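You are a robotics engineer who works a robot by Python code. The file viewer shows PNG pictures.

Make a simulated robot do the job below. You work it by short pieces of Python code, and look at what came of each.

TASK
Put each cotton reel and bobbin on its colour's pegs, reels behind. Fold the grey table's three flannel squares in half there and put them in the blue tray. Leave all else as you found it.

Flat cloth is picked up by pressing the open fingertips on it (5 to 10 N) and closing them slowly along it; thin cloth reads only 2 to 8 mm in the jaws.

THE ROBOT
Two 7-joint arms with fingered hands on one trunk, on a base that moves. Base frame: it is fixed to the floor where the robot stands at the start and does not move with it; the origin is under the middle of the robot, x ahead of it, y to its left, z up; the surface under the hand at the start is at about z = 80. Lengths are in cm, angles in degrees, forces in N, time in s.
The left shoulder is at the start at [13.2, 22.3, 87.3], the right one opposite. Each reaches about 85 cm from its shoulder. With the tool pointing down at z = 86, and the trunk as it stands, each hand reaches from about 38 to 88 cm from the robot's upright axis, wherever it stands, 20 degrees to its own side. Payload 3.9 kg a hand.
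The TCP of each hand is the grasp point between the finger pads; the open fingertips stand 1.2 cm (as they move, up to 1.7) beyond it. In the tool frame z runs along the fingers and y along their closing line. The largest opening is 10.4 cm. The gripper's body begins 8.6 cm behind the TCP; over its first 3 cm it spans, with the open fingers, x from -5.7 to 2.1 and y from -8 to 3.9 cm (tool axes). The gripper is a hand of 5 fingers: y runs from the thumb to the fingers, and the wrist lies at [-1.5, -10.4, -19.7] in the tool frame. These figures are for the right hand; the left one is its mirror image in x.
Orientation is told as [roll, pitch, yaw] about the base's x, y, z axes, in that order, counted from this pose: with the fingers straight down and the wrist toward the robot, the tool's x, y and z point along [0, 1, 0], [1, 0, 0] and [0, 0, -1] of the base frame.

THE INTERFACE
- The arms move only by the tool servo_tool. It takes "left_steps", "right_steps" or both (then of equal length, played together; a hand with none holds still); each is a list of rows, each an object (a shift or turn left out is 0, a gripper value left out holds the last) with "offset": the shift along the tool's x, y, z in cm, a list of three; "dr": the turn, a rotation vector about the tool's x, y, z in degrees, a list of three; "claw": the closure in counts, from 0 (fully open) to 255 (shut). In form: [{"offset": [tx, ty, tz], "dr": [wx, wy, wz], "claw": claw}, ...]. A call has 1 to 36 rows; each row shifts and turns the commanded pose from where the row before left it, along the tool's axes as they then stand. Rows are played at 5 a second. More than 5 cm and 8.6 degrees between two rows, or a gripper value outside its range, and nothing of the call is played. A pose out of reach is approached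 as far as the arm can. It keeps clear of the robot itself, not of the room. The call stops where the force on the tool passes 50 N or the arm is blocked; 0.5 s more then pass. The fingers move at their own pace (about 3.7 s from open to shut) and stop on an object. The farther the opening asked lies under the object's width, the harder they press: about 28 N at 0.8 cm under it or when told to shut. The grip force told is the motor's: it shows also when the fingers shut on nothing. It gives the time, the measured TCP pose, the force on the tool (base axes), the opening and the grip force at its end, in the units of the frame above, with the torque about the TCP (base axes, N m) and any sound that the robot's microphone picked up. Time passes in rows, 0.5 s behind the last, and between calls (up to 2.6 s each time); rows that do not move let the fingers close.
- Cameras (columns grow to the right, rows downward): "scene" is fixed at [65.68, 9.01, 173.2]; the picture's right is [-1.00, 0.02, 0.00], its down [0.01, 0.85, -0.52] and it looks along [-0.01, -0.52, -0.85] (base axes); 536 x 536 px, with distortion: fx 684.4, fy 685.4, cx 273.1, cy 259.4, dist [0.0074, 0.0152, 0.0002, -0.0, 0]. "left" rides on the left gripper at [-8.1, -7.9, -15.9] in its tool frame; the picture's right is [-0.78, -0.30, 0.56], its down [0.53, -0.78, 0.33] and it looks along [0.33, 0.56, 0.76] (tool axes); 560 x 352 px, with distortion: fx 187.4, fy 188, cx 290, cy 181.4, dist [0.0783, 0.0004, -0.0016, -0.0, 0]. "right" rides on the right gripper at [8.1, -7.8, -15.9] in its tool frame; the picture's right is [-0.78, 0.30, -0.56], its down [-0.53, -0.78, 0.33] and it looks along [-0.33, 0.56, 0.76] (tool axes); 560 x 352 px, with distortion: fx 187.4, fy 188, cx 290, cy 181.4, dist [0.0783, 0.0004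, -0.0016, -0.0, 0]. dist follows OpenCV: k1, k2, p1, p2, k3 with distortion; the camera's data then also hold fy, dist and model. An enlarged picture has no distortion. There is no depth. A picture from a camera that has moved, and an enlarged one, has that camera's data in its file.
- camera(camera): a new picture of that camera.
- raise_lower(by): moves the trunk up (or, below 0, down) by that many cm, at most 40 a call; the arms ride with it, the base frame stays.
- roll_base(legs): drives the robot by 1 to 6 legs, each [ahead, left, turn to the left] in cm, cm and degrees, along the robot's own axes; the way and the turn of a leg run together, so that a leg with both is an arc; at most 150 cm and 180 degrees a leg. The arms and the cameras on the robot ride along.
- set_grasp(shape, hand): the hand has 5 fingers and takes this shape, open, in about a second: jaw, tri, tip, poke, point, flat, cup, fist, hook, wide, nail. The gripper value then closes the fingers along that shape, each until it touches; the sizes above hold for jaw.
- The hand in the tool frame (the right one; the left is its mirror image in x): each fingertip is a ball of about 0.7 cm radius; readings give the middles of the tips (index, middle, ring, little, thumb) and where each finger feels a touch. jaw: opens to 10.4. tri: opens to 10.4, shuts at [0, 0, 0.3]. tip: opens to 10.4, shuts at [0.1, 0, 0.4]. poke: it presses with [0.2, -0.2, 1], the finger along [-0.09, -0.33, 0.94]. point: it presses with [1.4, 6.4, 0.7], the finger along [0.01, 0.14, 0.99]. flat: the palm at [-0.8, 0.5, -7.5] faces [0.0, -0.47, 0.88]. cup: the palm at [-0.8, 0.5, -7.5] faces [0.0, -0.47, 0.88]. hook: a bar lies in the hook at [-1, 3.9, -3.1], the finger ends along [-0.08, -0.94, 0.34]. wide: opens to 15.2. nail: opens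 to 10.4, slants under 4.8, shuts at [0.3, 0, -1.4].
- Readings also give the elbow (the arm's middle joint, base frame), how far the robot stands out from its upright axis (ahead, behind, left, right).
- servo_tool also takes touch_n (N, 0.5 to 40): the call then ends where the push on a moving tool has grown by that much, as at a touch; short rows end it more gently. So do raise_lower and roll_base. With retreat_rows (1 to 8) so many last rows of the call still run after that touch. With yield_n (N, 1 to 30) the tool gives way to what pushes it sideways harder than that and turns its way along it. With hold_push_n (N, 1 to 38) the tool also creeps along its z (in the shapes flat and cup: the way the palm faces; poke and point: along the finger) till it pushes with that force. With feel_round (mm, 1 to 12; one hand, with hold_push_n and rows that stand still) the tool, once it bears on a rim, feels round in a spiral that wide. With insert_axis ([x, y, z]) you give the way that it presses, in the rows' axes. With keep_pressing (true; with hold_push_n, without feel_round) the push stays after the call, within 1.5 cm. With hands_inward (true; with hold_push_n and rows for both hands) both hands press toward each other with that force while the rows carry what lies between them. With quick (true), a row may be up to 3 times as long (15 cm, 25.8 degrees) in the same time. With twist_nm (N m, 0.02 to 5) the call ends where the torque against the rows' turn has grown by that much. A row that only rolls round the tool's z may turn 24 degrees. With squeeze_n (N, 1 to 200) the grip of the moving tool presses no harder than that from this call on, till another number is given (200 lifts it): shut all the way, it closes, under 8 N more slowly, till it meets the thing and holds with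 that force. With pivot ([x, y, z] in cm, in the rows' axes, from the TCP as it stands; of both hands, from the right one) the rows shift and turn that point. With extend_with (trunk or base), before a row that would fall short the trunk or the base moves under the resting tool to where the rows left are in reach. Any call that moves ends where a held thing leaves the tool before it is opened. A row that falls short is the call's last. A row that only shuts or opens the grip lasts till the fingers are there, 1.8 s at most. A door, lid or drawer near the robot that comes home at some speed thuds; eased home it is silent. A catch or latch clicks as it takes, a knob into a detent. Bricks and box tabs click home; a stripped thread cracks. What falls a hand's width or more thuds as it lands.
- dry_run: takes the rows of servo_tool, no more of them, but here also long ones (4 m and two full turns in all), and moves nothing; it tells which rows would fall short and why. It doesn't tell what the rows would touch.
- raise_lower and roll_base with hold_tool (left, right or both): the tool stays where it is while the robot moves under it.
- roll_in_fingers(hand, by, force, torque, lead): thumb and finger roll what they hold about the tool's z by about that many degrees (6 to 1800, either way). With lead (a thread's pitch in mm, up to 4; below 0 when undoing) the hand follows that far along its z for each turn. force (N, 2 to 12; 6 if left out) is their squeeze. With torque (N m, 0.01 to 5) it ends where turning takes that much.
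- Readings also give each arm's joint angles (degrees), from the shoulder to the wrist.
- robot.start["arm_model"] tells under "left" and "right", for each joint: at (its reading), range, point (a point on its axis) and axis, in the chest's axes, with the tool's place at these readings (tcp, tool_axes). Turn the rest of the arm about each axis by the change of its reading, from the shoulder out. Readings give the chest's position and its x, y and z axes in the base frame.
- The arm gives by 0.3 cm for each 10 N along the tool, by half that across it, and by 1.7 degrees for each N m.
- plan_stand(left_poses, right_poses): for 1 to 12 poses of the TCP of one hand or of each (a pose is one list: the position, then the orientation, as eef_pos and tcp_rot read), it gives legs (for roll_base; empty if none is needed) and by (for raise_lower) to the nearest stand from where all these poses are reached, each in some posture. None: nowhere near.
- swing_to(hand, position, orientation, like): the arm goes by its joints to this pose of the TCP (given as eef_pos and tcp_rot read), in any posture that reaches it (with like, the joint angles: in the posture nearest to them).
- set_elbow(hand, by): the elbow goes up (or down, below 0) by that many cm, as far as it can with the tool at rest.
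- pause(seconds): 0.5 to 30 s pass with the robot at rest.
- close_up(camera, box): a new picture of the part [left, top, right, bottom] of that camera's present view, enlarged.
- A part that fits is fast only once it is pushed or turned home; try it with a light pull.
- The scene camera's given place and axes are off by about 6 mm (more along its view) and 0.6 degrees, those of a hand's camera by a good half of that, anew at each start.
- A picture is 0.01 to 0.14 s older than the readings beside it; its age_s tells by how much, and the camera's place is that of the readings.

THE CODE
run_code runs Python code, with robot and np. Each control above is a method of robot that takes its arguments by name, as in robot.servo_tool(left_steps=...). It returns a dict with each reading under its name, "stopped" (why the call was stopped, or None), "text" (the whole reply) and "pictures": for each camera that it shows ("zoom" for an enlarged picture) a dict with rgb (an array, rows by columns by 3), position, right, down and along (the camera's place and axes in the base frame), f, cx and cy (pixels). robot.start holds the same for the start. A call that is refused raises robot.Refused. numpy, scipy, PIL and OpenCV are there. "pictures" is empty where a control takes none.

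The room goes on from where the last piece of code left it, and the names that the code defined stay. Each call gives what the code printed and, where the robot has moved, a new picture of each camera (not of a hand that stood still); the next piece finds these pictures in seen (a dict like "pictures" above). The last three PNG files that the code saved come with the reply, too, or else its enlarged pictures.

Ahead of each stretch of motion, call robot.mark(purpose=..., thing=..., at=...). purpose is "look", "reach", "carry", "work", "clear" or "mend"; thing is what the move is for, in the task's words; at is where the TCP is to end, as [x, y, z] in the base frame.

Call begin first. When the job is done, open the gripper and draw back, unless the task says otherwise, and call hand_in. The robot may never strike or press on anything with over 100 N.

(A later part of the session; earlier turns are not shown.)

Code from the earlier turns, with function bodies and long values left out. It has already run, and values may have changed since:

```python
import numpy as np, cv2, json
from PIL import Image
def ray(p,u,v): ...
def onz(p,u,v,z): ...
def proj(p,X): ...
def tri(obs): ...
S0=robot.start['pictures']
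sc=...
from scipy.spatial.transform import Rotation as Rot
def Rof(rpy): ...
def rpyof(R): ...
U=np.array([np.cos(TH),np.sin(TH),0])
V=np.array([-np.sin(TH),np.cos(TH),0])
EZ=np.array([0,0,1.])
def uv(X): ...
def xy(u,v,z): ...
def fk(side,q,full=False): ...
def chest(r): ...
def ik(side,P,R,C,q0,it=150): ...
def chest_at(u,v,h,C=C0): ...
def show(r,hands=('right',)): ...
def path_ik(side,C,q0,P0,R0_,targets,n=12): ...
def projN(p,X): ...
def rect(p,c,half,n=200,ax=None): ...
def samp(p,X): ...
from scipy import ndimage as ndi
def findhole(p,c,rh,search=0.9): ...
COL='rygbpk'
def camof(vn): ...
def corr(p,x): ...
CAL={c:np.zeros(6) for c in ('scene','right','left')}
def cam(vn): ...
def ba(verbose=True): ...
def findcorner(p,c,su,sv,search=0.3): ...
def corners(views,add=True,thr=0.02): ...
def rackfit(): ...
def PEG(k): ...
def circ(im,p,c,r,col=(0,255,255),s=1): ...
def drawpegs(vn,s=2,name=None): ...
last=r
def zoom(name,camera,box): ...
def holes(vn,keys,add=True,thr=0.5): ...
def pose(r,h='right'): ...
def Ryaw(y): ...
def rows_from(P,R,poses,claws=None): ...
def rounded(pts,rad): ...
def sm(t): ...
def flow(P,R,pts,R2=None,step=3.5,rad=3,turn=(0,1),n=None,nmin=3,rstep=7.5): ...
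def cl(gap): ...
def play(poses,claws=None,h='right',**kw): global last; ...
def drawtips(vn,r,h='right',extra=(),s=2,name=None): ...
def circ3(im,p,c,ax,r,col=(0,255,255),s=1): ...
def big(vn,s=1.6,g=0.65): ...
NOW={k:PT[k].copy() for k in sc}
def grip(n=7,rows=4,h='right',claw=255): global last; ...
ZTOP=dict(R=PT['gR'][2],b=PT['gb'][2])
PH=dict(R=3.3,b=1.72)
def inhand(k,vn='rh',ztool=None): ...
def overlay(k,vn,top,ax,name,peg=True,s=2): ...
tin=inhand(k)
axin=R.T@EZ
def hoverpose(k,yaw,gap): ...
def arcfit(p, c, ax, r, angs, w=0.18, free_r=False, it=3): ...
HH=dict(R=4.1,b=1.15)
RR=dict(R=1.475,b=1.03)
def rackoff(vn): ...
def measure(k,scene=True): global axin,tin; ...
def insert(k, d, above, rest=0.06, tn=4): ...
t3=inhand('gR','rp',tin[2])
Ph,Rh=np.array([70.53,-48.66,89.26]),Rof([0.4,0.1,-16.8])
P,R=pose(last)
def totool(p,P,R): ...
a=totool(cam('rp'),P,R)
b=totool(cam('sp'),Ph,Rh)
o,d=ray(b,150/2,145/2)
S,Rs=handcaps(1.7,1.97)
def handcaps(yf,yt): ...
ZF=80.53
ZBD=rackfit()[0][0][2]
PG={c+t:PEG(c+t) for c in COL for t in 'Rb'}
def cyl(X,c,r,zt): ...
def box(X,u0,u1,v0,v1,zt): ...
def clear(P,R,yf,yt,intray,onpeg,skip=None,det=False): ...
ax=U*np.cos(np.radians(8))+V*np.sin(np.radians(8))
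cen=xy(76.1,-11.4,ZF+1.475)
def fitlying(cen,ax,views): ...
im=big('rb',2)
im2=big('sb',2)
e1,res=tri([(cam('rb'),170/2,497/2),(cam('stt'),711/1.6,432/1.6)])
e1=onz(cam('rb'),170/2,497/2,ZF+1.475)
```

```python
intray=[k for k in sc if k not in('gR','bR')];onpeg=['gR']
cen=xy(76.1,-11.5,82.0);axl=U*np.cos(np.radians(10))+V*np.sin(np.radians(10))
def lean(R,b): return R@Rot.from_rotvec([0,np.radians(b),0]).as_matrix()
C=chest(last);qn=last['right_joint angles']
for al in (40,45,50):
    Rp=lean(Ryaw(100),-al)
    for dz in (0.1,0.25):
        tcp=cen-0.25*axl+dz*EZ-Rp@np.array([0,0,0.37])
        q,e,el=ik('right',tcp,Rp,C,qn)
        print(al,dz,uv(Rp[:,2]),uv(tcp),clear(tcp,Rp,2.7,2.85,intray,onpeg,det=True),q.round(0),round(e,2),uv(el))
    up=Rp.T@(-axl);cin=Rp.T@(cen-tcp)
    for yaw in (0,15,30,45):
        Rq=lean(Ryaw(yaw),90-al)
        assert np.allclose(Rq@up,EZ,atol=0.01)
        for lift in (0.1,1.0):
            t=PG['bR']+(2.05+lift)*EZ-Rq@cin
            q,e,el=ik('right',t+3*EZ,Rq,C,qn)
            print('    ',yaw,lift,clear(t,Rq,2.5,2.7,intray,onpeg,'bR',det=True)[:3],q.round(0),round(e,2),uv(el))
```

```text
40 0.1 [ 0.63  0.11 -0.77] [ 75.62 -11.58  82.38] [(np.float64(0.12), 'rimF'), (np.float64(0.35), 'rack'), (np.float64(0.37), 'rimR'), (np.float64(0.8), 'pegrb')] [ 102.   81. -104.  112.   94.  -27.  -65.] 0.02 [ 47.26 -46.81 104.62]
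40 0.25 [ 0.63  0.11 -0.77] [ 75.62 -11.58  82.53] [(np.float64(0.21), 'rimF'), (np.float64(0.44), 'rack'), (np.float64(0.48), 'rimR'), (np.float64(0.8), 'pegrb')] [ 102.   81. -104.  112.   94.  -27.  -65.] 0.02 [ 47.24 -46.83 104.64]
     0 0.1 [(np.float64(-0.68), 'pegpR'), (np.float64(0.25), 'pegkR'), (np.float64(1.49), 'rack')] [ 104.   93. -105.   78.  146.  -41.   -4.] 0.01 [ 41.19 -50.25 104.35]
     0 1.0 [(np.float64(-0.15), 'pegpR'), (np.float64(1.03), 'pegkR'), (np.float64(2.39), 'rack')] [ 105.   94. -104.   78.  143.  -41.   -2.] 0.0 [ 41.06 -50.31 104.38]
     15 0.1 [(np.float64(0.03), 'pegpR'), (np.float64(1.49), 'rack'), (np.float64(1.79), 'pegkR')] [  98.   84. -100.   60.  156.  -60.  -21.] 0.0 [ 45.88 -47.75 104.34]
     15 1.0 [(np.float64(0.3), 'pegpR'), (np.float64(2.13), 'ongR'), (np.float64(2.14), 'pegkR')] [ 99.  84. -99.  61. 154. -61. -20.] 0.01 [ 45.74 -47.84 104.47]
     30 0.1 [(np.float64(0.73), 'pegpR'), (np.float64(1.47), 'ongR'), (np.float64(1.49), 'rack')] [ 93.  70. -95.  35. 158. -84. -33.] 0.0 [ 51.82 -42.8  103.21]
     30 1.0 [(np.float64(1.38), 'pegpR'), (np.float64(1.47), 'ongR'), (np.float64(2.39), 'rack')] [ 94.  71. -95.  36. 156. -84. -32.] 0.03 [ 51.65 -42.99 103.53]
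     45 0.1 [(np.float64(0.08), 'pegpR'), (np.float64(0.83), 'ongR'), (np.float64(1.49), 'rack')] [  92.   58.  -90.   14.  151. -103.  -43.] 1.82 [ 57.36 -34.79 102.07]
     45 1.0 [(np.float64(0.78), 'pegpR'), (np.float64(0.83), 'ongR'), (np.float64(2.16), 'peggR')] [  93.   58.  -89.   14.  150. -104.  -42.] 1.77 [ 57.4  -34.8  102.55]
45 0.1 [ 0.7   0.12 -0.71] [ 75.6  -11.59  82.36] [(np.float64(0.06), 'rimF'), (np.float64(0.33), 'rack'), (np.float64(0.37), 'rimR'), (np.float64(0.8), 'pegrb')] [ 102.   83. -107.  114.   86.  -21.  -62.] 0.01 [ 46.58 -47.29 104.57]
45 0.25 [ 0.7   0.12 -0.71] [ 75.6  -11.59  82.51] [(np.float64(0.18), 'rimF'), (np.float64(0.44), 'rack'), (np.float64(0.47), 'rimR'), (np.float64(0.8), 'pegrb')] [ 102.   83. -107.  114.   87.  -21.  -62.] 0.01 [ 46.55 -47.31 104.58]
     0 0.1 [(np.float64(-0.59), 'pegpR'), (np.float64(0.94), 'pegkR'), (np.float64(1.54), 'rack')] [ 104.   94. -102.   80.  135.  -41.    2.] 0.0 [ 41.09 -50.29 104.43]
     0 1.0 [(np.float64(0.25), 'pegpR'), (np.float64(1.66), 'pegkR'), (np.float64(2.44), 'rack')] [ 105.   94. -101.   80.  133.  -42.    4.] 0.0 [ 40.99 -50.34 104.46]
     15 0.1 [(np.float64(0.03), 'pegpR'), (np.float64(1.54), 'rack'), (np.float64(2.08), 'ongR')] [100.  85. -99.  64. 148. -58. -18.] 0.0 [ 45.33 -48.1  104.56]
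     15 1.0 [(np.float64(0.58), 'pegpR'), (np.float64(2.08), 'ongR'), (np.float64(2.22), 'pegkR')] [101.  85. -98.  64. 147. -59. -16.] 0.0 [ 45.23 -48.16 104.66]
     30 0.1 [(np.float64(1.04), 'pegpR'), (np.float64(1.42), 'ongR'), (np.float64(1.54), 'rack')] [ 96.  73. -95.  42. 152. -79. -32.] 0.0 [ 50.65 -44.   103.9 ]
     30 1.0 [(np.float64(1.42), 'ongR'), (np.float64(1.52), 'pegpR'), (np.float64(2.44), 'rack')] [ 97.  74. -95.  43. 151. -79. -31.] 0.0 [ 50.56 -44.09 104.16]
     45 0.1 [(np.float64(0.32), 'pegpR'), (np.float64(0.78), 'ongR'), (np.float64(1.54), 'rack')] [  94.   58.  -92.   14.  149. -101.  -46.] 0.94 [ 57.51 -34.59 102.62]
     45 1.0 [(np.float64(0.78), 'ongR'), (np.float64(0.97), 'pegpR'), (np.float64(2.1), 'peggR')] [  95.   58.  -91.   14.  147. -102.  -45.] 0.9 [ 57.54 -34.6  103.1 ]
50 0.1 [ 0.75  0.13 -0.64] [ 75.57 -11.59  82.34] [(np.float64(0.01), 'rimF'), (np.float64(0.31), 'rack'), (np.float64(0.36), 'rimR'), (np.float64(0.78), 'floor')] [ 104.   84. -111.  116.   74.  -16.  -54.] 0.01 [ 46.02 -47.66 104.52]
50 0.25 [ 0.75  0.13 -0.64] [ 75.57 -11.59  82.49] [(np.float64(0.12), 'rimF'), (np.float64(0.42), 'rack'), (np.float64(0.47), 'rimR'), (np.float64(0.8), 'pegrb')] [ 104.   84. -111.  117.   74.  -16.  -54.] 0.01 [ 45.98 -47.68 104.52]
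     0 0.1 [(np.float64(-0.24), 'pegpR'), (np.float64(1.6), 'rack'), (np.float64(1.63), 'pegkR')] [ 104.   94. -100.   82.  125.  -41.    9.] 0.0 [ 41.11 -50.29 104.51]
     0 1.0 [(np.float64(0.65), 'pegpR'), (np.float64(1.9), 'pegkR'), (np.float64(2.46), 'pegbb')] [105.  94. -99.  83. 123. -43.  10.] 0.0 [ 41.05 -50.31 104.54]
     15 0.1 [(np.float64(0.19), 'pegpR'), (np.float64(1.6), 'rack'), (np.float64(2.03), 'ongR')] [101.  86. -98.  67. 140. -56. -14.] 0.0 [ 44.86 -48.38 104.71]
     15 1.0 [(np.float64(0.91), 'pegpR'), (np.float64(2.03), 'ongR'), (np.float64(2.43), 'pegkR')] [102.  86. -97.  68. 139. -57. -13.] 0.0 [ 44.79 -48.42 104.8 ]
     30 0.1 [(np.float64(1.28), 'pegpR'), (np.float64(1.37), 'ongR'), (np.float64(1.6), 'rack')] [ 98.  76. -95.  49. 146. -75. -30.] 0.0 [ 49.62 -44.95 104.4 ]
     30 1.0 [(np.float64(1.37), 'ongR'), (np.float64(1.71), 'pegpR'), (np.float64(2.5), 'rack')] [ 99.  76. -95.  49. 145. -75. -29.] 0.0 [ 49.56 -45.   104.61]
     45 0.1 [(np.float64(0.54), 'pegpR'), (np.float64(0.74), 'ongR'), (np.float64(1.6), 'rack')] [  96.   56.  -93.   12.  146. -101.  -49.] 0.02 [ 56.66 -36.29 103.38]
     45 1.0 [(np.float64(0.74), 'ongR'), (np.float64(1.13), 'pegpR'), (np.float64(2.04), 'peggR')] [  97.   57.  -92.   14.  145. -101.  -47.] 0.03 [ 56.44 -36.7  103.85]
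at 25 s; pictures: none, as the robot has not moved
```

```python
def checkpath(ps,yf,yt,skip=None,i0=0):
    c=[clear(P,R,yf,yt,intray,onpeg,skip) for P,R in ps[i0:]];i=int(np.argmin([a for a,b in c]));print('path clearance',round(c[i][0],2),c[i][1],'row',i+i0,'of',len(ps));return c[i][0]
def dry(ps,h='right'):
    P,R=pose(last,h);t=robot.dry_run(**{h+'_steps':rows_from(P,R,ps)})['text'].split('\n')[0];print(t);return t.startswith('every row')
Rp=lean(Ryaw(100),-45);TP=cen+0.05*axl+0.2*EZ-Rp@np.array([0,0,0.37])
print(clear(TP,Rp,2.7,2.85,intray,onpeg,det=True))
P,R=pose(last)
ps=flow(P,R,[P+5.5*EZ,np.r_[TP[:2],91],TP+3.6*EZ],Rp,turn=(0.17,1),rad=3,rstep=8.3)
checkpath(ps,2.7,2.85,'gR');ok=dry(ps)
if ok:
    robot.mark(purpose='clear',thing='green cotton reel',at=P.tolist())
    last=robot.servo_tool(right_steps=[dict(claw=152)]);show(last);print(last['right_fingertips'])
    robot.mark(purpose='mend',thing='blue cotton reel',at=TP.tolist())
    r=play(ps)
    zoom('rp','right',[200,160,345,310]);im=big('rp',2)
    for sg in (1,-1): circ3(im,cam('rp'),cen+sg*2.05*axl,axl,1.475,s=2)
    Image.fromarray(im).save('rp.png')
```

```text
[(np.float64(0.34), 'rimF'), (np.float64(0.4), 'rimR'), (np.float64(0.44), 'rack'), (np.float64(0.81), 'pegrb')]
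path clearance 2.35 peggb row 0 of 24
every row is in reach
stopped: None | t 27.1
right xyz [ 70.67 -48.58  85.34] uv [ 81.46 -26.79  85.34] rot [0.4, 0.2, -16.3] F [-0.5, 0.2, 0.2] gap 4.09 grip 0.0 q [106.2, 82.0, -96.6, 100.3, 64.4, -62.8, 48.4] el [ 46.95 -46.91 105.5 ]
[[0.93, 2.76, 0.36], [-0.94, 2.79, 0.4], [-2.53, -0.69, -5.57], [-3.52, -0.83, -6.23], [0.01, -2.92, 0.27]]
stopped: None | t 32.2
right xyz [ 69.62 -32.4   86.06] uv [ 75.92 -11.56  86.06] rot [-44.8, 0.1, 83.3] F [-0.4, 0.2, 0.3] gap 4.09 grip 0.0 q [102.9, 83.7, -100.5, 115.5, 89.0, -27.9, -61.2] el [ 46.08 -47.48 104.9 ]
  err [ 0.02 -0.03 -0.  ] tips [[0.93, 2.76, 0.36], [-0.94, 2.79, 0.4], [-2.53, -0.69, -5.57], [-3.52, -0.83, -6.23], [0.01, -2.92, 0.27]]
at 32 s; pictures: scene, right, rp.png
```

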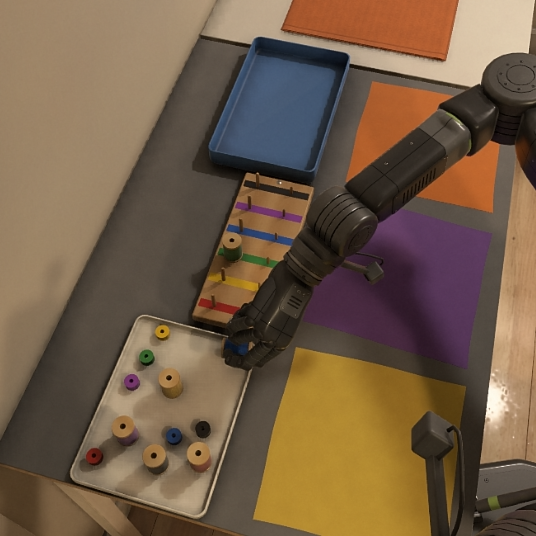

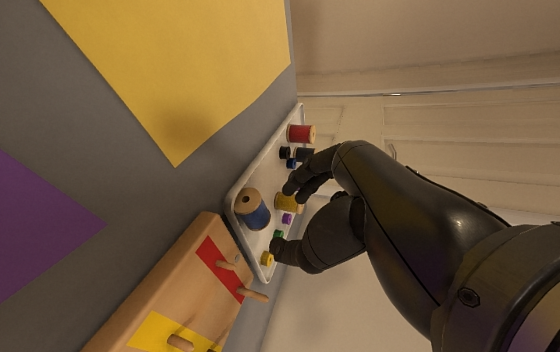

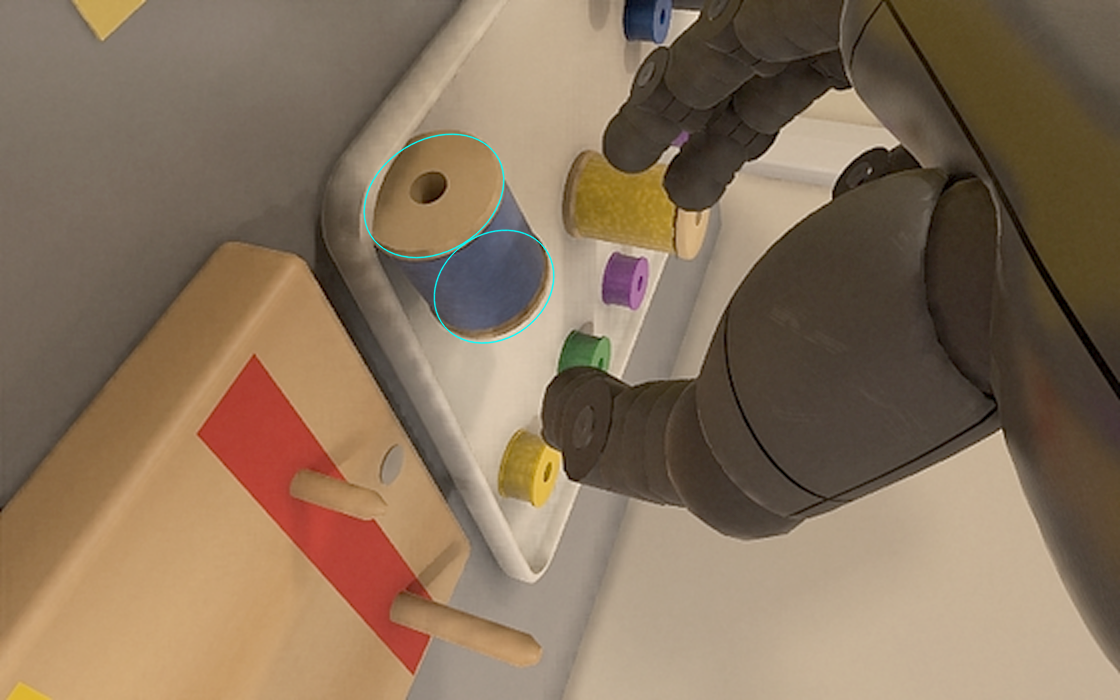

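```python
zoom('r7','right',[110,215,300,352]);corners(['r7'])
P,R=pose(last);TP2=TP+0.05*V-0.08*EZ
ps=flow(P,R,[TP2],Rp,n=8);r=play(ps,touch_n=3)
if r['stopped'] is None:
    r=grip(7,2)
zoom('rp','right',[225,170,335,300]);Image.fromarray(big('rp',2)).save('rp.png')
```

```text
stopped: None | t 34.5
right xyz [ 69.65 -32.32  82.43] uv [ 75.92 -11.47  82.43] rot [-45.2, 0.0, 83.8] F [-0.2, 0.7, 1.7] gap 4.06 grip 0.1 q [98.2, 82.6, -102.6, 114.2, 86.4, -21.5, -62.1] el [ 46.6  -47.12 104.4 ]
  err [0.03 0.01 0.05] tips [[0.93, 2.76, 0.36], [-0.94, 2.79, 0.4], [-2.53, -0.69, -5.57], [-3.52, -0.83, -6.23], [-0.06, -2.92, 0.25]]
stopped: None | t 36.2
right xyz [ 69.65 -32.36  82.37] uv [ 75.93 -11.51  82.37] rot [-45.2, -0.1, 83.8] F [-0.1, -0.2, -0.1] gap 2.21 grip 5.6 q [98.1, 82.7, -102.6, 114.2, 86.5, -21.5, -62.2] el [ 46.62 -47.21 104.4 ]
[[0.85, 1.89, 0.43], [-0.92, 1.78, 0.39], [-2.36, -0.7, -6.21], [-3.65, -0.75, -6.73], [-0.07, -1.99, 0.32]]
['right_touch: [[0.75, 1.4, 0.39], [-0.75, 1.25, 0.47], -, -, [0.07, -1.41, 0.37]]']
at 36 s; pictures: scene, right, cor.png, rp.png
```

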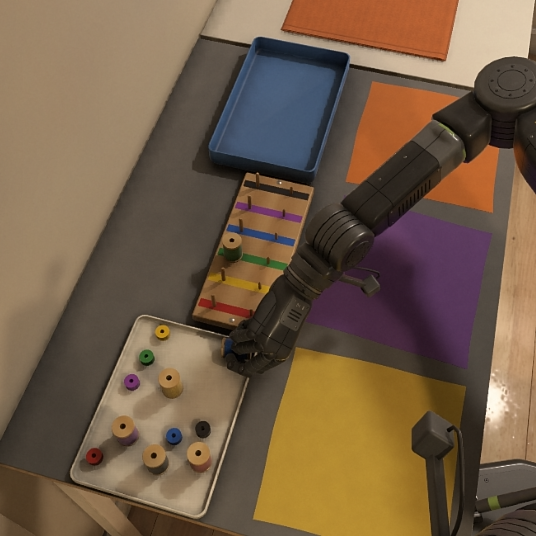

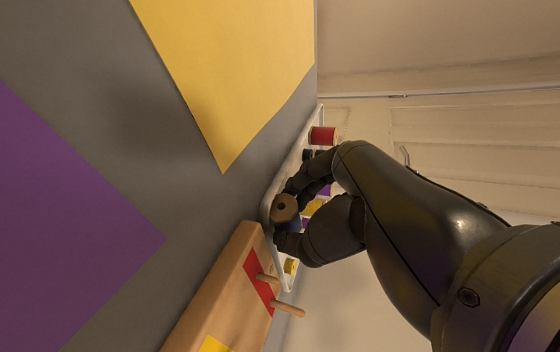

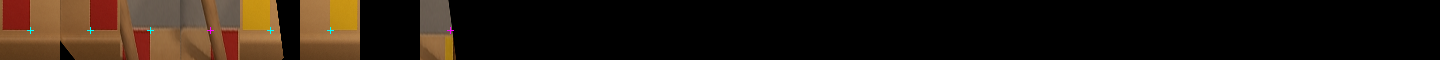

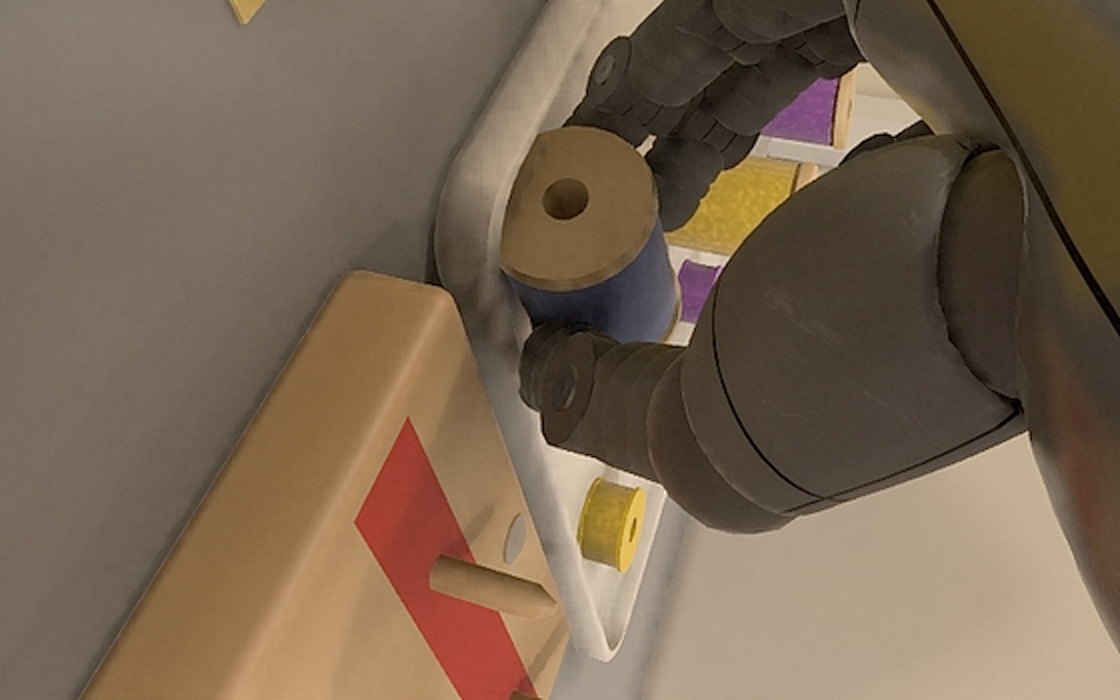

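```python
P,R=pose(last);k='bR'
cen2=cen+0.05*V-0.08*EZ
axin=R.T@(-axl);tin=R.T@(cen2-2.05*axl-P)
def align(R,axin):
    a=R@axin;c=np.cross(a,EZ);return Rot.from_rotvec(c/np.linalg.norm(c)*np.arccos(np.clip(a[2],-1,1))).as_matrix()@R
R2=align(lean(Ryaw(27),45),axin)
H=PEG(k)+(PH['R']+1.0)*EZ-R2@(tin-axin*HH['R']);print(uv(H))
ps=flow(P,R,[np.r_[P[:2],91],np.r_[H[:2],91],H],R2,turn=(0.15,0.92),rad=3,rstep=8.3)
checkpath(ps,1.85,2.0,'bR',2);ok=dry(ps)
if ok:
    robot.mark(purpose='carry',thing='blue cotton reel',at=(H-4.2*EZ).tolist())
    r=play(ps)
    P,R=pose(last);zoom('rp','right',[225,170,335,300])
    c=proj(corr(S0['scene'],CAL['scene']),P);zoom('sp','scene',[c[0]-45,c[1]-35,c[0]+45,c[1]+55])
    overlay(k,'rp',P+R@tin,R@axin,'rp.png');overlay(k,'sp',P+R@tin,R@axin,'sp.png')
```

```text
[ 81.58 -31.95  88.42]
path clearance 1.12 rimR row 2 of 26
every row is in reach
stopped: None | t 41.9
right xyz [ 69.36 -53.56  88.48] uv [ 81.6  -31.94  88.48] rot [44.7, 0.2, 10.8] F [0.1, 0.3, -0.2] gap 2.01 grip 6.2 q [103.2, 77.1, -102.9, 49.2, 152.5, -74.0, -28.3] el [ 49.17 -45.22 105.  ]
  err [0.03 0.   0.06] tips [[0.88, 1.84, 0.52], [-0.92, 1.78, 0.39], [-2.56, -0.56, -6.65], [-3.77, -0.53, -7.01], [0.0, -2.12, 0.34]]
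at 42 s; pictures: scene, right, rp.png, sp.png
```

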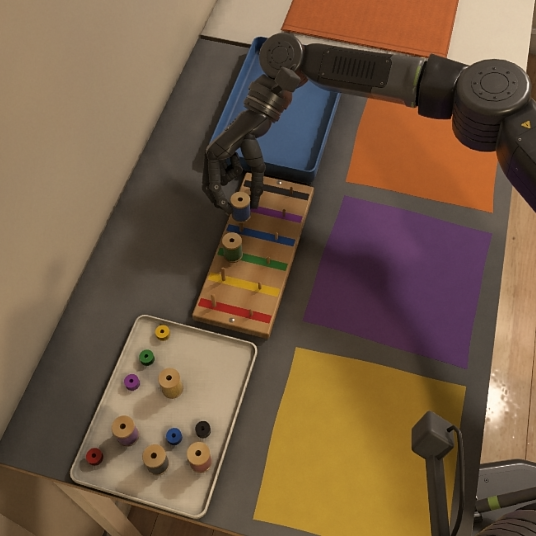

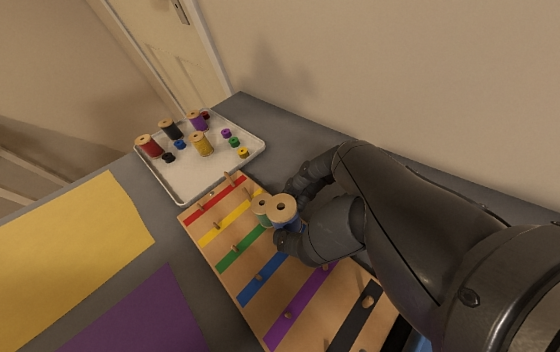

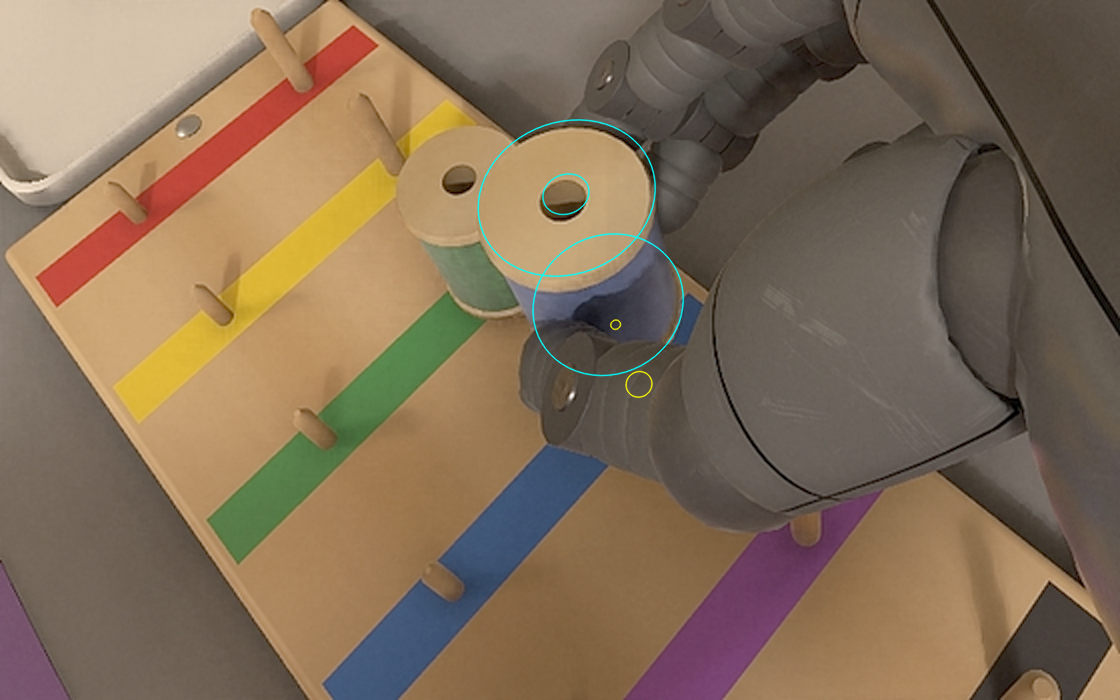

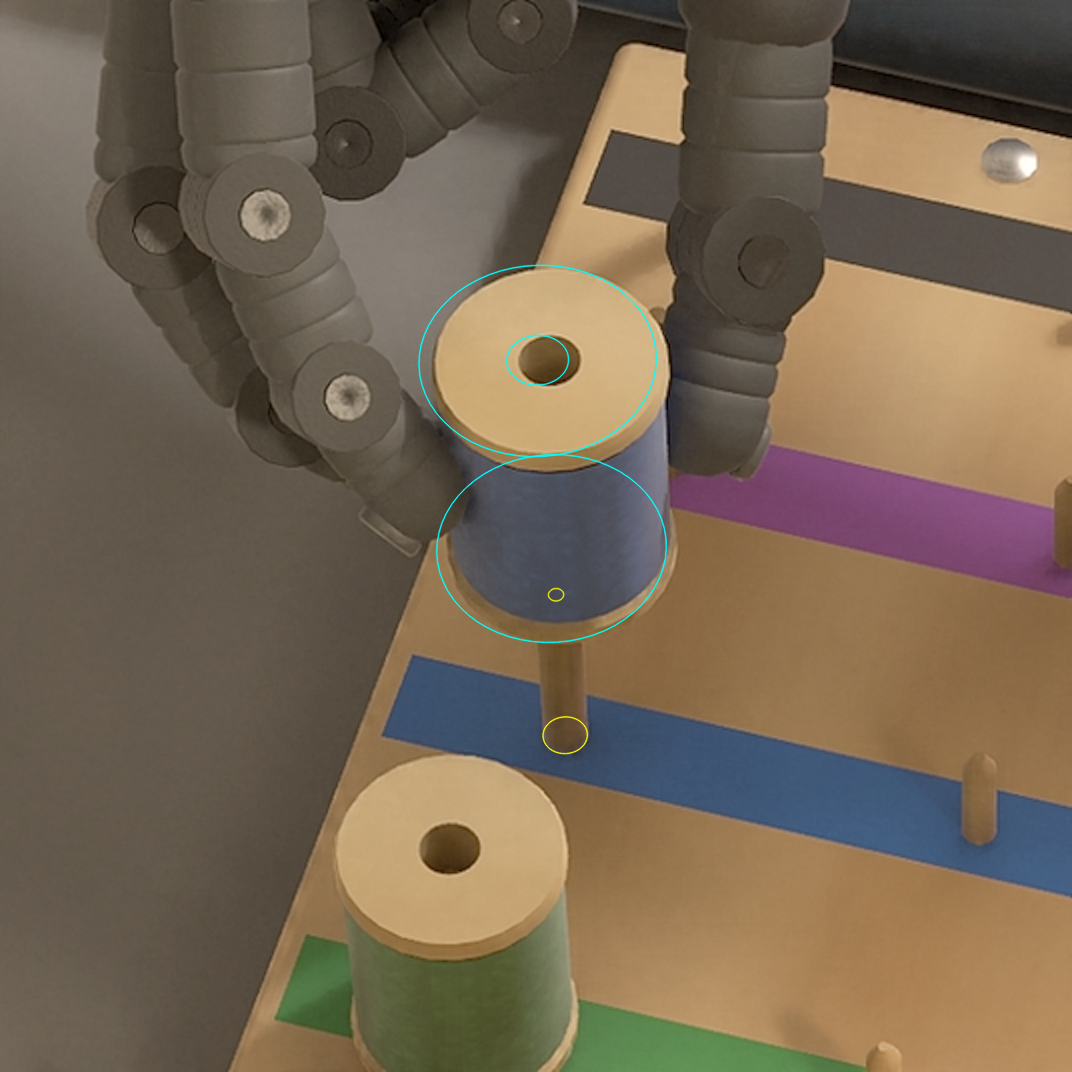

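```python
zoom('rk','right',[170,160,400,352]);off=rackoff('rk')
top0=P+R@tin
pr=cam('rp');pr=dict(pr,position=pr['position']-off)
h1,_,q1=findhole(pr,top0,0.4,0.4);h2,_,q2=findhole(cam('sp'),top0,0.4,0.4)
top,res=tri([(pr,*proj(pr,h1)),(cam('sp'),*proj(cam('sp'),h2))]);print(uv(top-PEG(k)),res,q1,q2)
b2,_,q=arcfit(cam('sp'),top-4.1*EZ,EZ,1.475,np.arange(-85,86,4),w=0.12);print(uv(b2-PEG(k)),q)
overlay(k,'sp',top,(top-b2)/4.1,'sp.png');overlay(k,'rp',top+off,(top-b2)/4.1,'rp.png')
```

```text
rack off 12 [ 0.01 -0.03  0.  ]
[-0.11 -0.01  8.47] [0.01, 0.01] 1.0049394417525257 1.140798299347286
[-0.14  0.01  4.37] 1.0
at 42 s; pictures: sp.png, rp.png
```

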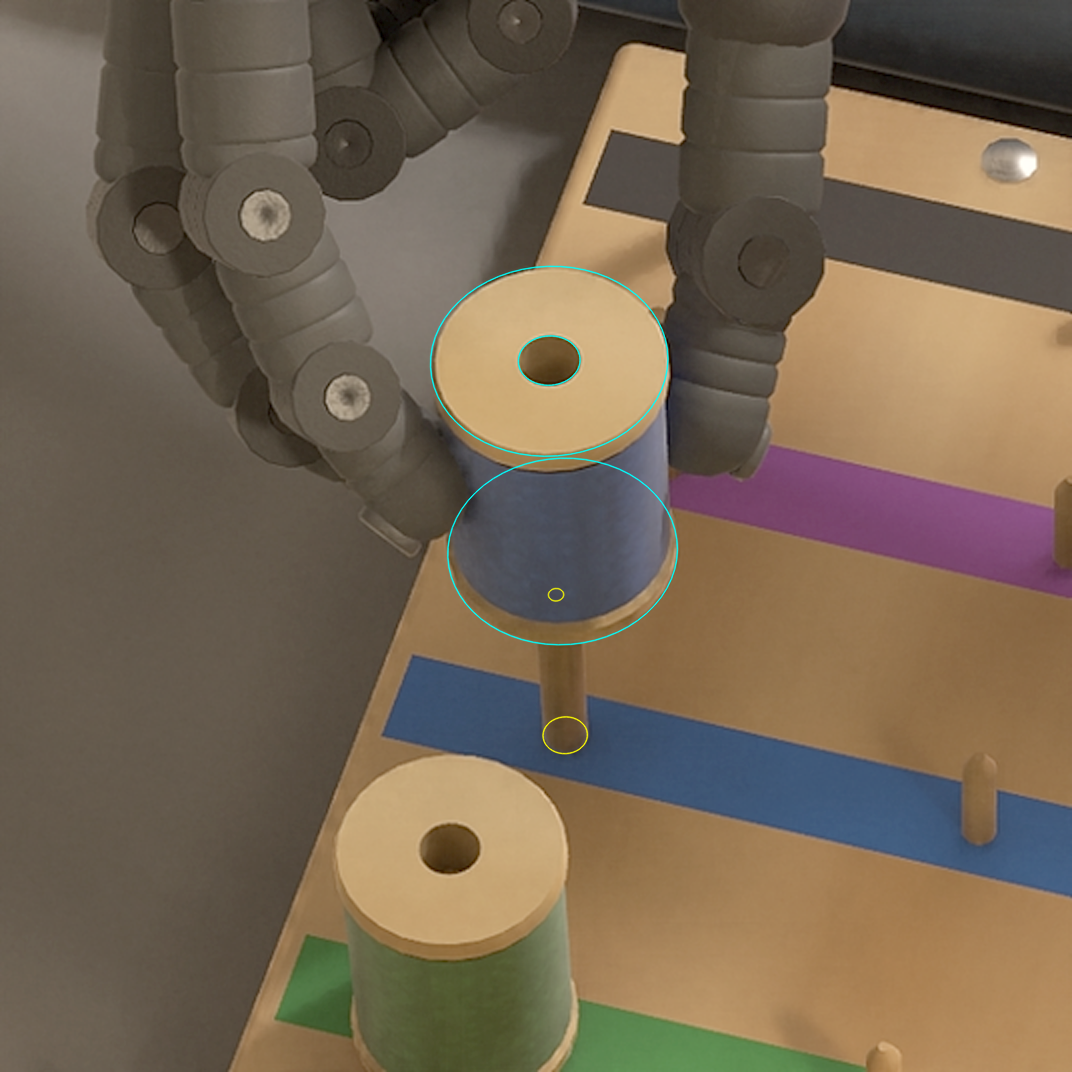

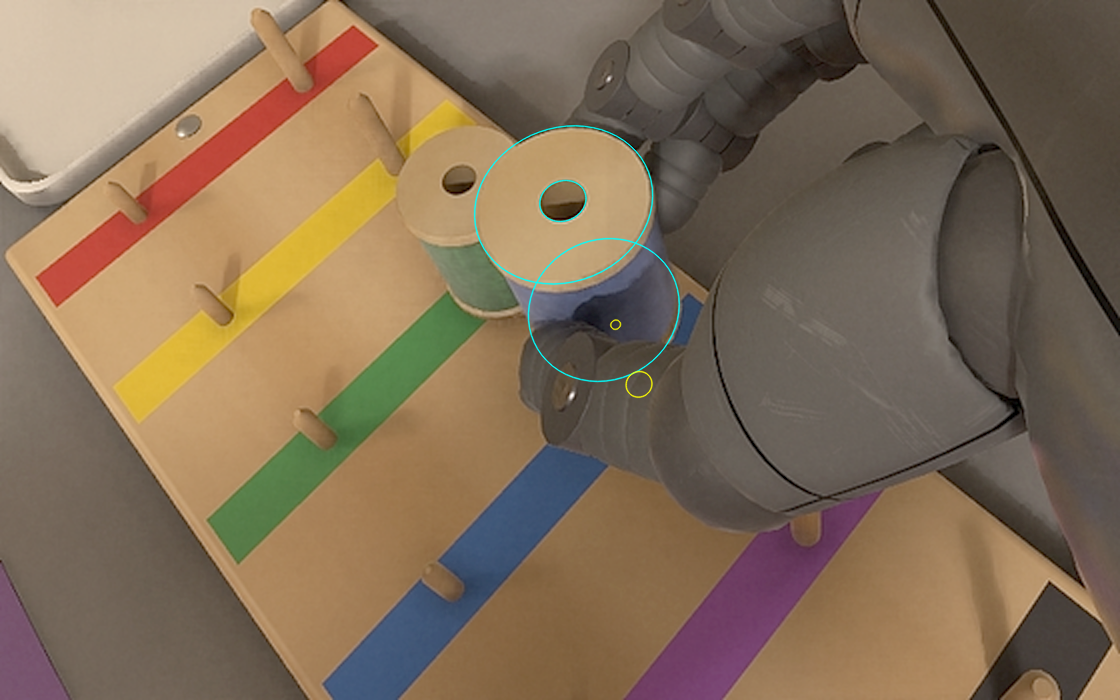

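```python
r=insert('bR',xy(-0.12,0.0,0),4.37,rest=0.2)
onpeg=['gR','bR']
# clearance tables: for each piece and yaw, against each obstacle
yaws=np.arange(-70,91,5)
def table(P,yf,yt,skip):
    return [{n:v for v,n in clear_all(P,Ryaw(y),yf,yt,skip)} for y in yaws]
import inspect
def clear_all(P,R,yf,yt,skip):
    S,Rs=handcaps(yf,yt);X=P+S@R.T;o={}
    for k in intray:
        if k!=skip: o[k]=cyl(X,NOW[k],RR[k[1]],ZTOP[k[1]])
    for k,c in PG.items():
        if k==skip: continue
        o['peg'+k]=cyl(X,c,0.3,ZBD+PH[k[1]]);o['on'+k]=cyl(X,c,RR[k[1]]+0.08,ZBD+HH[k[1]])
    o['rimB']=box(X,91.9,92.45,-13.5,12,81.3);o['rimF']=box(X,73.3,73.85,-13.5,12,81.3);o['rimR']=box(X,73.3,92.4,-13.5,-12.95,81.3);o['rimL']=box(X,73.3,92.4,11.5,12.05,81.3)
    o['blue']=box(X,72,91.8,-74,-43.9,84.3)
    return [((d-Rs).min(),n) for n,d in o.items()]
OPEN=dict(R=(2.78,2.92),b=(2.15,2.3));ZG=dict(R=ZTOP['R']-0.75,b=ZF+1.25)
TPK={k:table(np.r_[NOW[k][:2],ZG[k[1]]],*OPEN[k[1]],k) for k in intray}
TPL={k:table(PG[k]+(ZG[k[1]]-ZF+0.05)*EZ,*OPEN[k[1]],k) for k in intray}
def best(T,left,pref,lo,hi):
    done=[k for k in sc if k not in left];out=[]
    for y,t in zip(yaws,T):
        if not lo<=y<=hi: continue
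        m=min((v,n) for n,v in t.items() if (n in left) or (n[:2]=='on' and n[2:] in done) or (n not in sc and n[:2]!='on'))
        out.append((20*max(0,0.8-m[0])**2+abs(y-pref)/60,y,round(float(m[0]),2),m[1]))
    return min(out)
from functools import lru_cache
@lru_cache(None)
def dp(left):
    if not left: return 0,[]
    o=[]
    for k in left:
        a=best(TPK[k],left,15,-35,85);b=best(TPL[k],left,5,-65,75);c,pl=dp(tuple(x for x in left if x!=k))
        o.append((a[0]+b[0]+c,[(k,a[1:],b[1:])]+pl))
    return min(o,key=lambda x:x[0])
c,plan=dp(tuple(intray));print(c)
for p in plan: print(p)
```

```text
stopped: None | t 44.5
right xyz [ 69.53 -53.64  84.3 ] uv [ 81.79 -31.97  84.3 ] rot [44.8, 0.2, 10.8] F [0.4, 0.2, -0.2] gap 2.01 grip 6.2 q [88.2, 75.5, -90.5, 46.5, 152.6, -72.9, -32.2] el [ 49.76 -44.73 102.8 ]
  err [ 0.05 -0.05 -0.01] tips [[0.88, 1.84, 0.52], [-0.92, 1.78, 0.39], [-2.56, -0.56, -6.65], [-3.77, -0.53, -7.01], [0.0, -2.12, 0.34]]
30.62523233522498
('yb', (np.int64(10), 0.29, 'rimR'), (np.int64(-5), 0.86, 'ongR'))
('rb', (np.int64(85), -0.04, 'rimB'), (np.int64(-5), 1.02, 'pegrR'))
('yR', (np.int64(15), 1.98, 'pb'), (np.int64(5), 1.86, 'onyb'))
('rR', (np.int64(-25), 0.9, 'kR'), (np.int64(5), 1.86, 'onrb'))
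('gb', (np.int64(-35), 0.34, 'rimB'), (np.int64(-45), 0.76, 'onbR'))
('bb', (np.int64(-20), 0.81, 'pR'), (np.int64(-45), 0.88, 'onbR'))
('pb', (np.int64(85), 0.9, 'rimB'), (np.int64(-5), 1.03, 'pegpR'))
('kb', (np.int64(40), 0.78, 'rimF'), (np.int64(-5), 0.83, 'blue'))
('pR', (np.int64(15), 1.51, 'kR'), (np.int64(5), 1.86, 'onpb'))
('kR', (np.int64(15), 3.17, 'rimL'), (np.int64(5), 1.67, 'blue'))
at 45 s; pictures: scene, right
```

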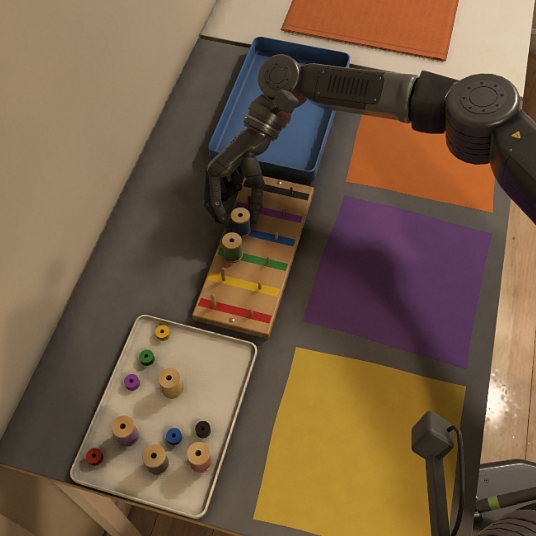

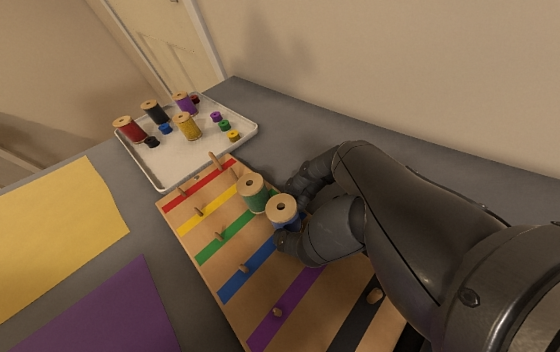

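```python
zoom('s6','scene',[60,310,270,520])
for k in intray:
    c2,rr,q=findhole(cam('s6'),NOW[k],0.4 if k[1]=='R' else 0.3,0.5);print(k,uv(c2-NOW[k])[:2],round(q,2))
def grid(vn,c,half,n=520):
    im=(255*(rect(cam(vn),c,half,n)/255.)**0.8).astype(np.uint8);cu=uv(c)
    for t in range(int(np.ceil(cu[1]-half)),int(cu[1]+half)+1):
        x=int((cu[1]+half-t)/2/half*(n-1));cv2.line(im,(x,0),(x,n),(0,255,255),1) if t%2==0 else None;cv2.putText(im,'%d'%t,(x+2,12),0,0.35,(0,255,255)) if t%2==0 else None
    for t in range(int(np.ceil(cu[0]-half)),int(cu[0]+half)+1):
        y=int((cu[0]+half-t)/2/half*(n-1));cv2.line(im,(0,y),(25,y),(0,255,255),1);cv2.putText(im,'%d'%t,(26,y+4),0,0.35,(0,255,255))
    return im
rows=[np.hstack([grid(vn,xy(90,v,81.25),4,400) for v in (8.5,-3,-10.5)]) for vn in ('s6','r5')]
Image.fromarray(np.vstack(rows)).save('rim.png')
```

```text
yb [-0.01  0.  ] 1.35
gb [-0. -0.] 1.22
pb [-0. -0.] 1.19
rb [0. 0.] 0.69
bb [-0. -0.] 0.98
kb [ 0. -0.] 0.55
yR [-0. -0.] 1.49
pR [ 0. -0.] 1.46
kR [0. 0.] 1.43
rR [ 0.01 -0.  ] 1.46
at 45 s; pictures: rim.png
```

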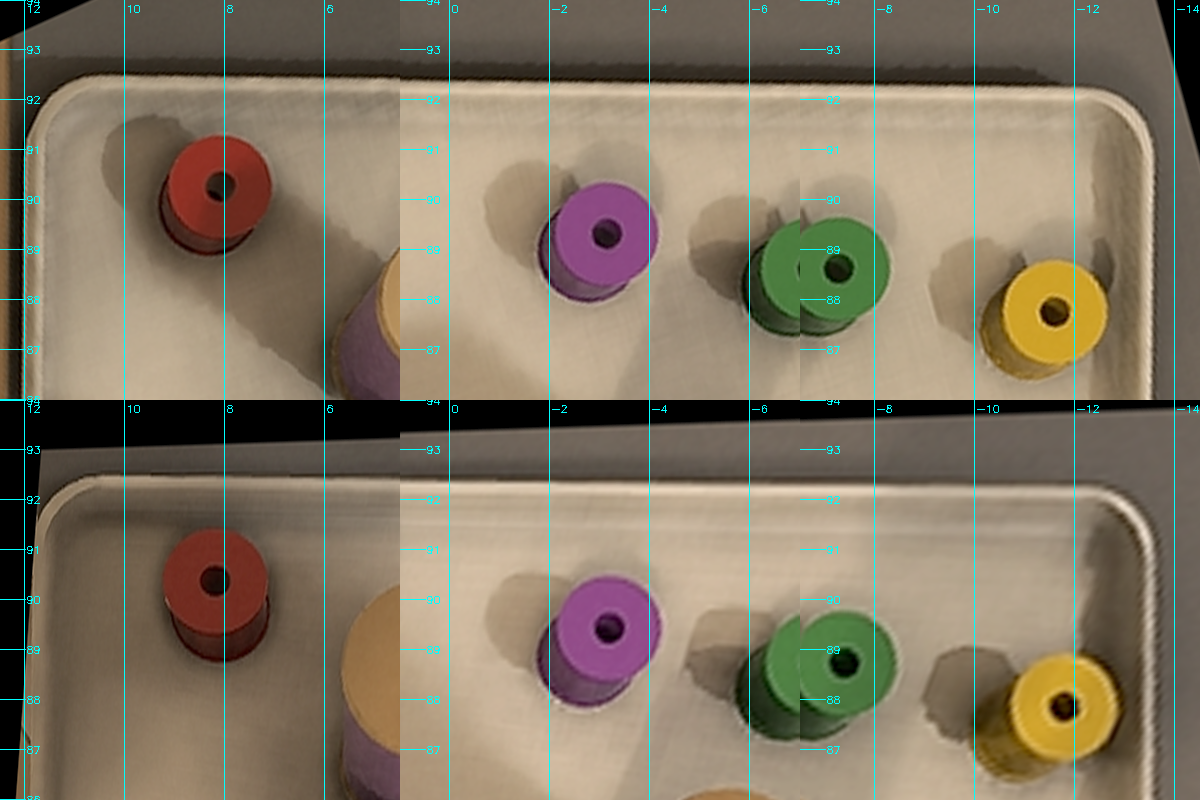

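```python
def clear_all(P,R,yf,yt,skip,placed=None):
    S,Rs=handcaps(yf,yt);X=P+S@R.T;o={}
    for k in intray:
        if k!=skip: o[k]=cyl(X,NOW[k],RR[k[1]],ZTOP[k[1]])
    for k,c in PG.items():
        if k==skip: continue
        o['peg'+k]=cyl(X,c,0.3,ZBD+PH[k[1]])
        if placed is None or k in placed: o['on'+k]=cyl(X,c,RR[k[1]]+0.08,ZBD+HH[k[1]])
    o['rimB']=box(X,92.05,92.45,-13.6,12,81.25);o['rimF']=box(X,73.3,73.75,-13.6,12,81.25);o['rimR']=box(X,73.3,92.4,-13.65,-13.3,81.25);o['rimL']=box(X,73.3,92.4,11.6,12.0,81.25)
    o['blue']=box(X,72,91.8,-74,-43.9,84.3)
    return [((d-Rs).min(),n) for n,d in o.items()]
def clear(P,R,yf,yt,intray_,onpeg_,skip=None,det=False):
    o=sorted((round(float(v),2),n) for v,n in clear_all(P,R,yf,yt,skip,onpeg_));return o[:4] if det else o[0]
OPEN=dict(R=(2.78,2.92),b=(1.95,2.1));CLAW=dict(R=152,b=192);ZG=dict(R=ZTOP['R']-0.8,b=81.8)
TPK={k:table(np.r_[NOW[k][:2],ZG[k[1]]],*OPEN[k[1]],k) for k in intray}
TPL={k:table(PG[k]+(ZG[k[1]]-ZF+0.05)*EZ,*OPEN[k[1]],k) for k in intray}
@lru_cache(None)
def dp(left):
    if not left: return 0,[]
    o=[]
    for k in left:
        if k=='rb' and len(left)>1: continue
        hi=90 if k=='rb' else (40 if uv(NOW[k])[0]>86 else 70)
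        a=best(TPK[k],left,15,-30,hi);b=best(TPL[k],left,5,-65,85);c,pl=dp(tuple(x for x in left if x!=k))
        o.append((a[0]+b[0]+c,[(k,a[1:],b[1:])]+pl))
    return min(o,key=lambda x:x[0])
c,plan=dp(tuple(intray));print(c)
for p in plan: print(p)
```

```text
24.07206513182626
('yb', (np.int64(10), 0.61, 'rimR'), (np.int64(0), 0.76, 'pegyR'))
('gb', (np.int64(-10), 0.59, 'rimB'), (np.int64(-45), 0.81, 'onbR'))
('pb', (np.int64(-5), 0.05, 'rimB'), (np.int64(0), 0.76, 'pegpR'))
('yR', (np.int64(15), 4.03, 'pR'), (np.int64(5), 1.82, 'onyb'))
('pR', (np.int64(15), 1.5, 'kR'), (np.int64(5), 1.82, 'onpb'))
('rR', (np.int64(-25), 0.89, 'kR'), (np.int64(5), 2.13, 'pegrb'))
('bb', (np.int64(-10), 0.85, 'kb'), (np.int64(-45), 0.72, 'onpb'))
('kb', (np.int64(30), 0.8, 'rimF'), (np.int64(0), 0.76, 'pegkR'))
('kR', (np.int64(15), 3.25, 'rimL'), (np.int64(5), 1.66, 'blue'))
('rb', (np.int64(90), 0.31, 'rimB'), (np.int64(-45), 0.72, 'onyb'))
at 45 s; pictures: none, as the robot has not moved
```

```python
NM=dict(r='red',y='yellow',g='green',b='blue',p='purple',k='black')
def nm(k): return NM[k[0]]+(' cotton reel' if k[1]=='R' else ' bobbin')
def go_over(prev,k,yaw,zt=89.0,off=np.zeros(3)):
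    global last
    P,R=pose(last);T=k[1];G=np.r_[NOW[k][:2],ZG[T]]+off
    Hh=np.r_[G[:2],86.6 if T=='R' else 84.0]
    ps=flow(P,R,[np.r_[P[:2],zt+0.6],np.r_[G[:2],zt+0.6],Hh],Ryaw(yaw),turn=(0.2,0.85),rad=2.5,rstep=8.3,step=4)
    claws=[];cur=CLAW[prev[1]];worst=(9,'')
    for i,(p,r_) in enumerate(ps):
        if p[2]>87.6: cur=CLAW[T]
        claws.append(cur)
        o=OPEN['R'] if (cur==CLAW['R'] or (prev[1]=='R' and i<len(ps)-5)) else OPEN['b']
        near=np.linalg.norm((p-P)[:2])<0.3
        c=clear(p,r_,*o,intray,onpeg,prev if near else (k if np.linalg.norm((p-G)[:2])<0.3 else None));worst=min(worst,(*c,i))
    print('worst',worst,'rows',len(ps),'at grasp',clear(G,Ryaw(yaw),*OPEN[T],intray,onpeg,k,True))
    if worst[0]<0.3 or not dry(ps+[(G,Ryaw(yaw))]): print('NOT MOVED');return None
    robot.mark(purpose='clear',thing=nm(prev),at=P.tolist())
    last=robot.servo_tool(right_steps=[dict(claw=CLAW[prev[1]])]);print('open',last['right_finger_gap'],last['right_fingertips'])
    robot.mark(purpose='reach',thing=nm(k),at=G.tolist())
    play(ps,claws)
    zoom('rp','right',[200,150,330,300]);c2,rr,q=findhole(cam('rp'),NOW[k],0.4 if T=='R' else 0.3,0.4);print('seen off',uv(c2-NOW[k]),round(rr,3),round(q,2))
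    return G
G=go_over('bR','yb',10,zt=89.5)
Image.fromarray(big('rp',2)).save('rp.png')
```

```text
worst (1.2, 'pegpR', 0) rows 14 at grasp [(0.61, 'rimR'), (0.99, 'rimB'), (1.52, 'gb'), (4.32, 'pegrR')]
every row is in reach
open 4.03 [[0.88, 2.83, 0.4], [-0.94, 2.78, 0.43], [-2.44, -0.69, -5.61], [-3.58, -0.77, -6.14], [-0.04, -2.89, 0.4]]
stopped: None | t 49.6
right xyz [ 80.92 -35.57  83.98] uv [ 87.65 -11.43  83.98] rot [0.1, 0.1, -6.3] F [0.1, 0.2, 0.2] gap 2.48 grip 0.0 q [105.7, 57.1, -100.5, 84.1, 66.7, -57.9, 49.0] el [ 56.52 -36.5  106.5 ]
  err [ 0.02  0.01 -0.02] tips [[0.94, 1.98, 0.4], [-0.84, 1.98, 0.45], [-2.57, -0.68, -5.52], [-3.76, -0.78, -6.22], [0.0, -2.04, 0.31]]
seen off [0.01 0.01 0.  ] 0.298 1.11
at 50 s; pictures: scene, right, rp.png
```

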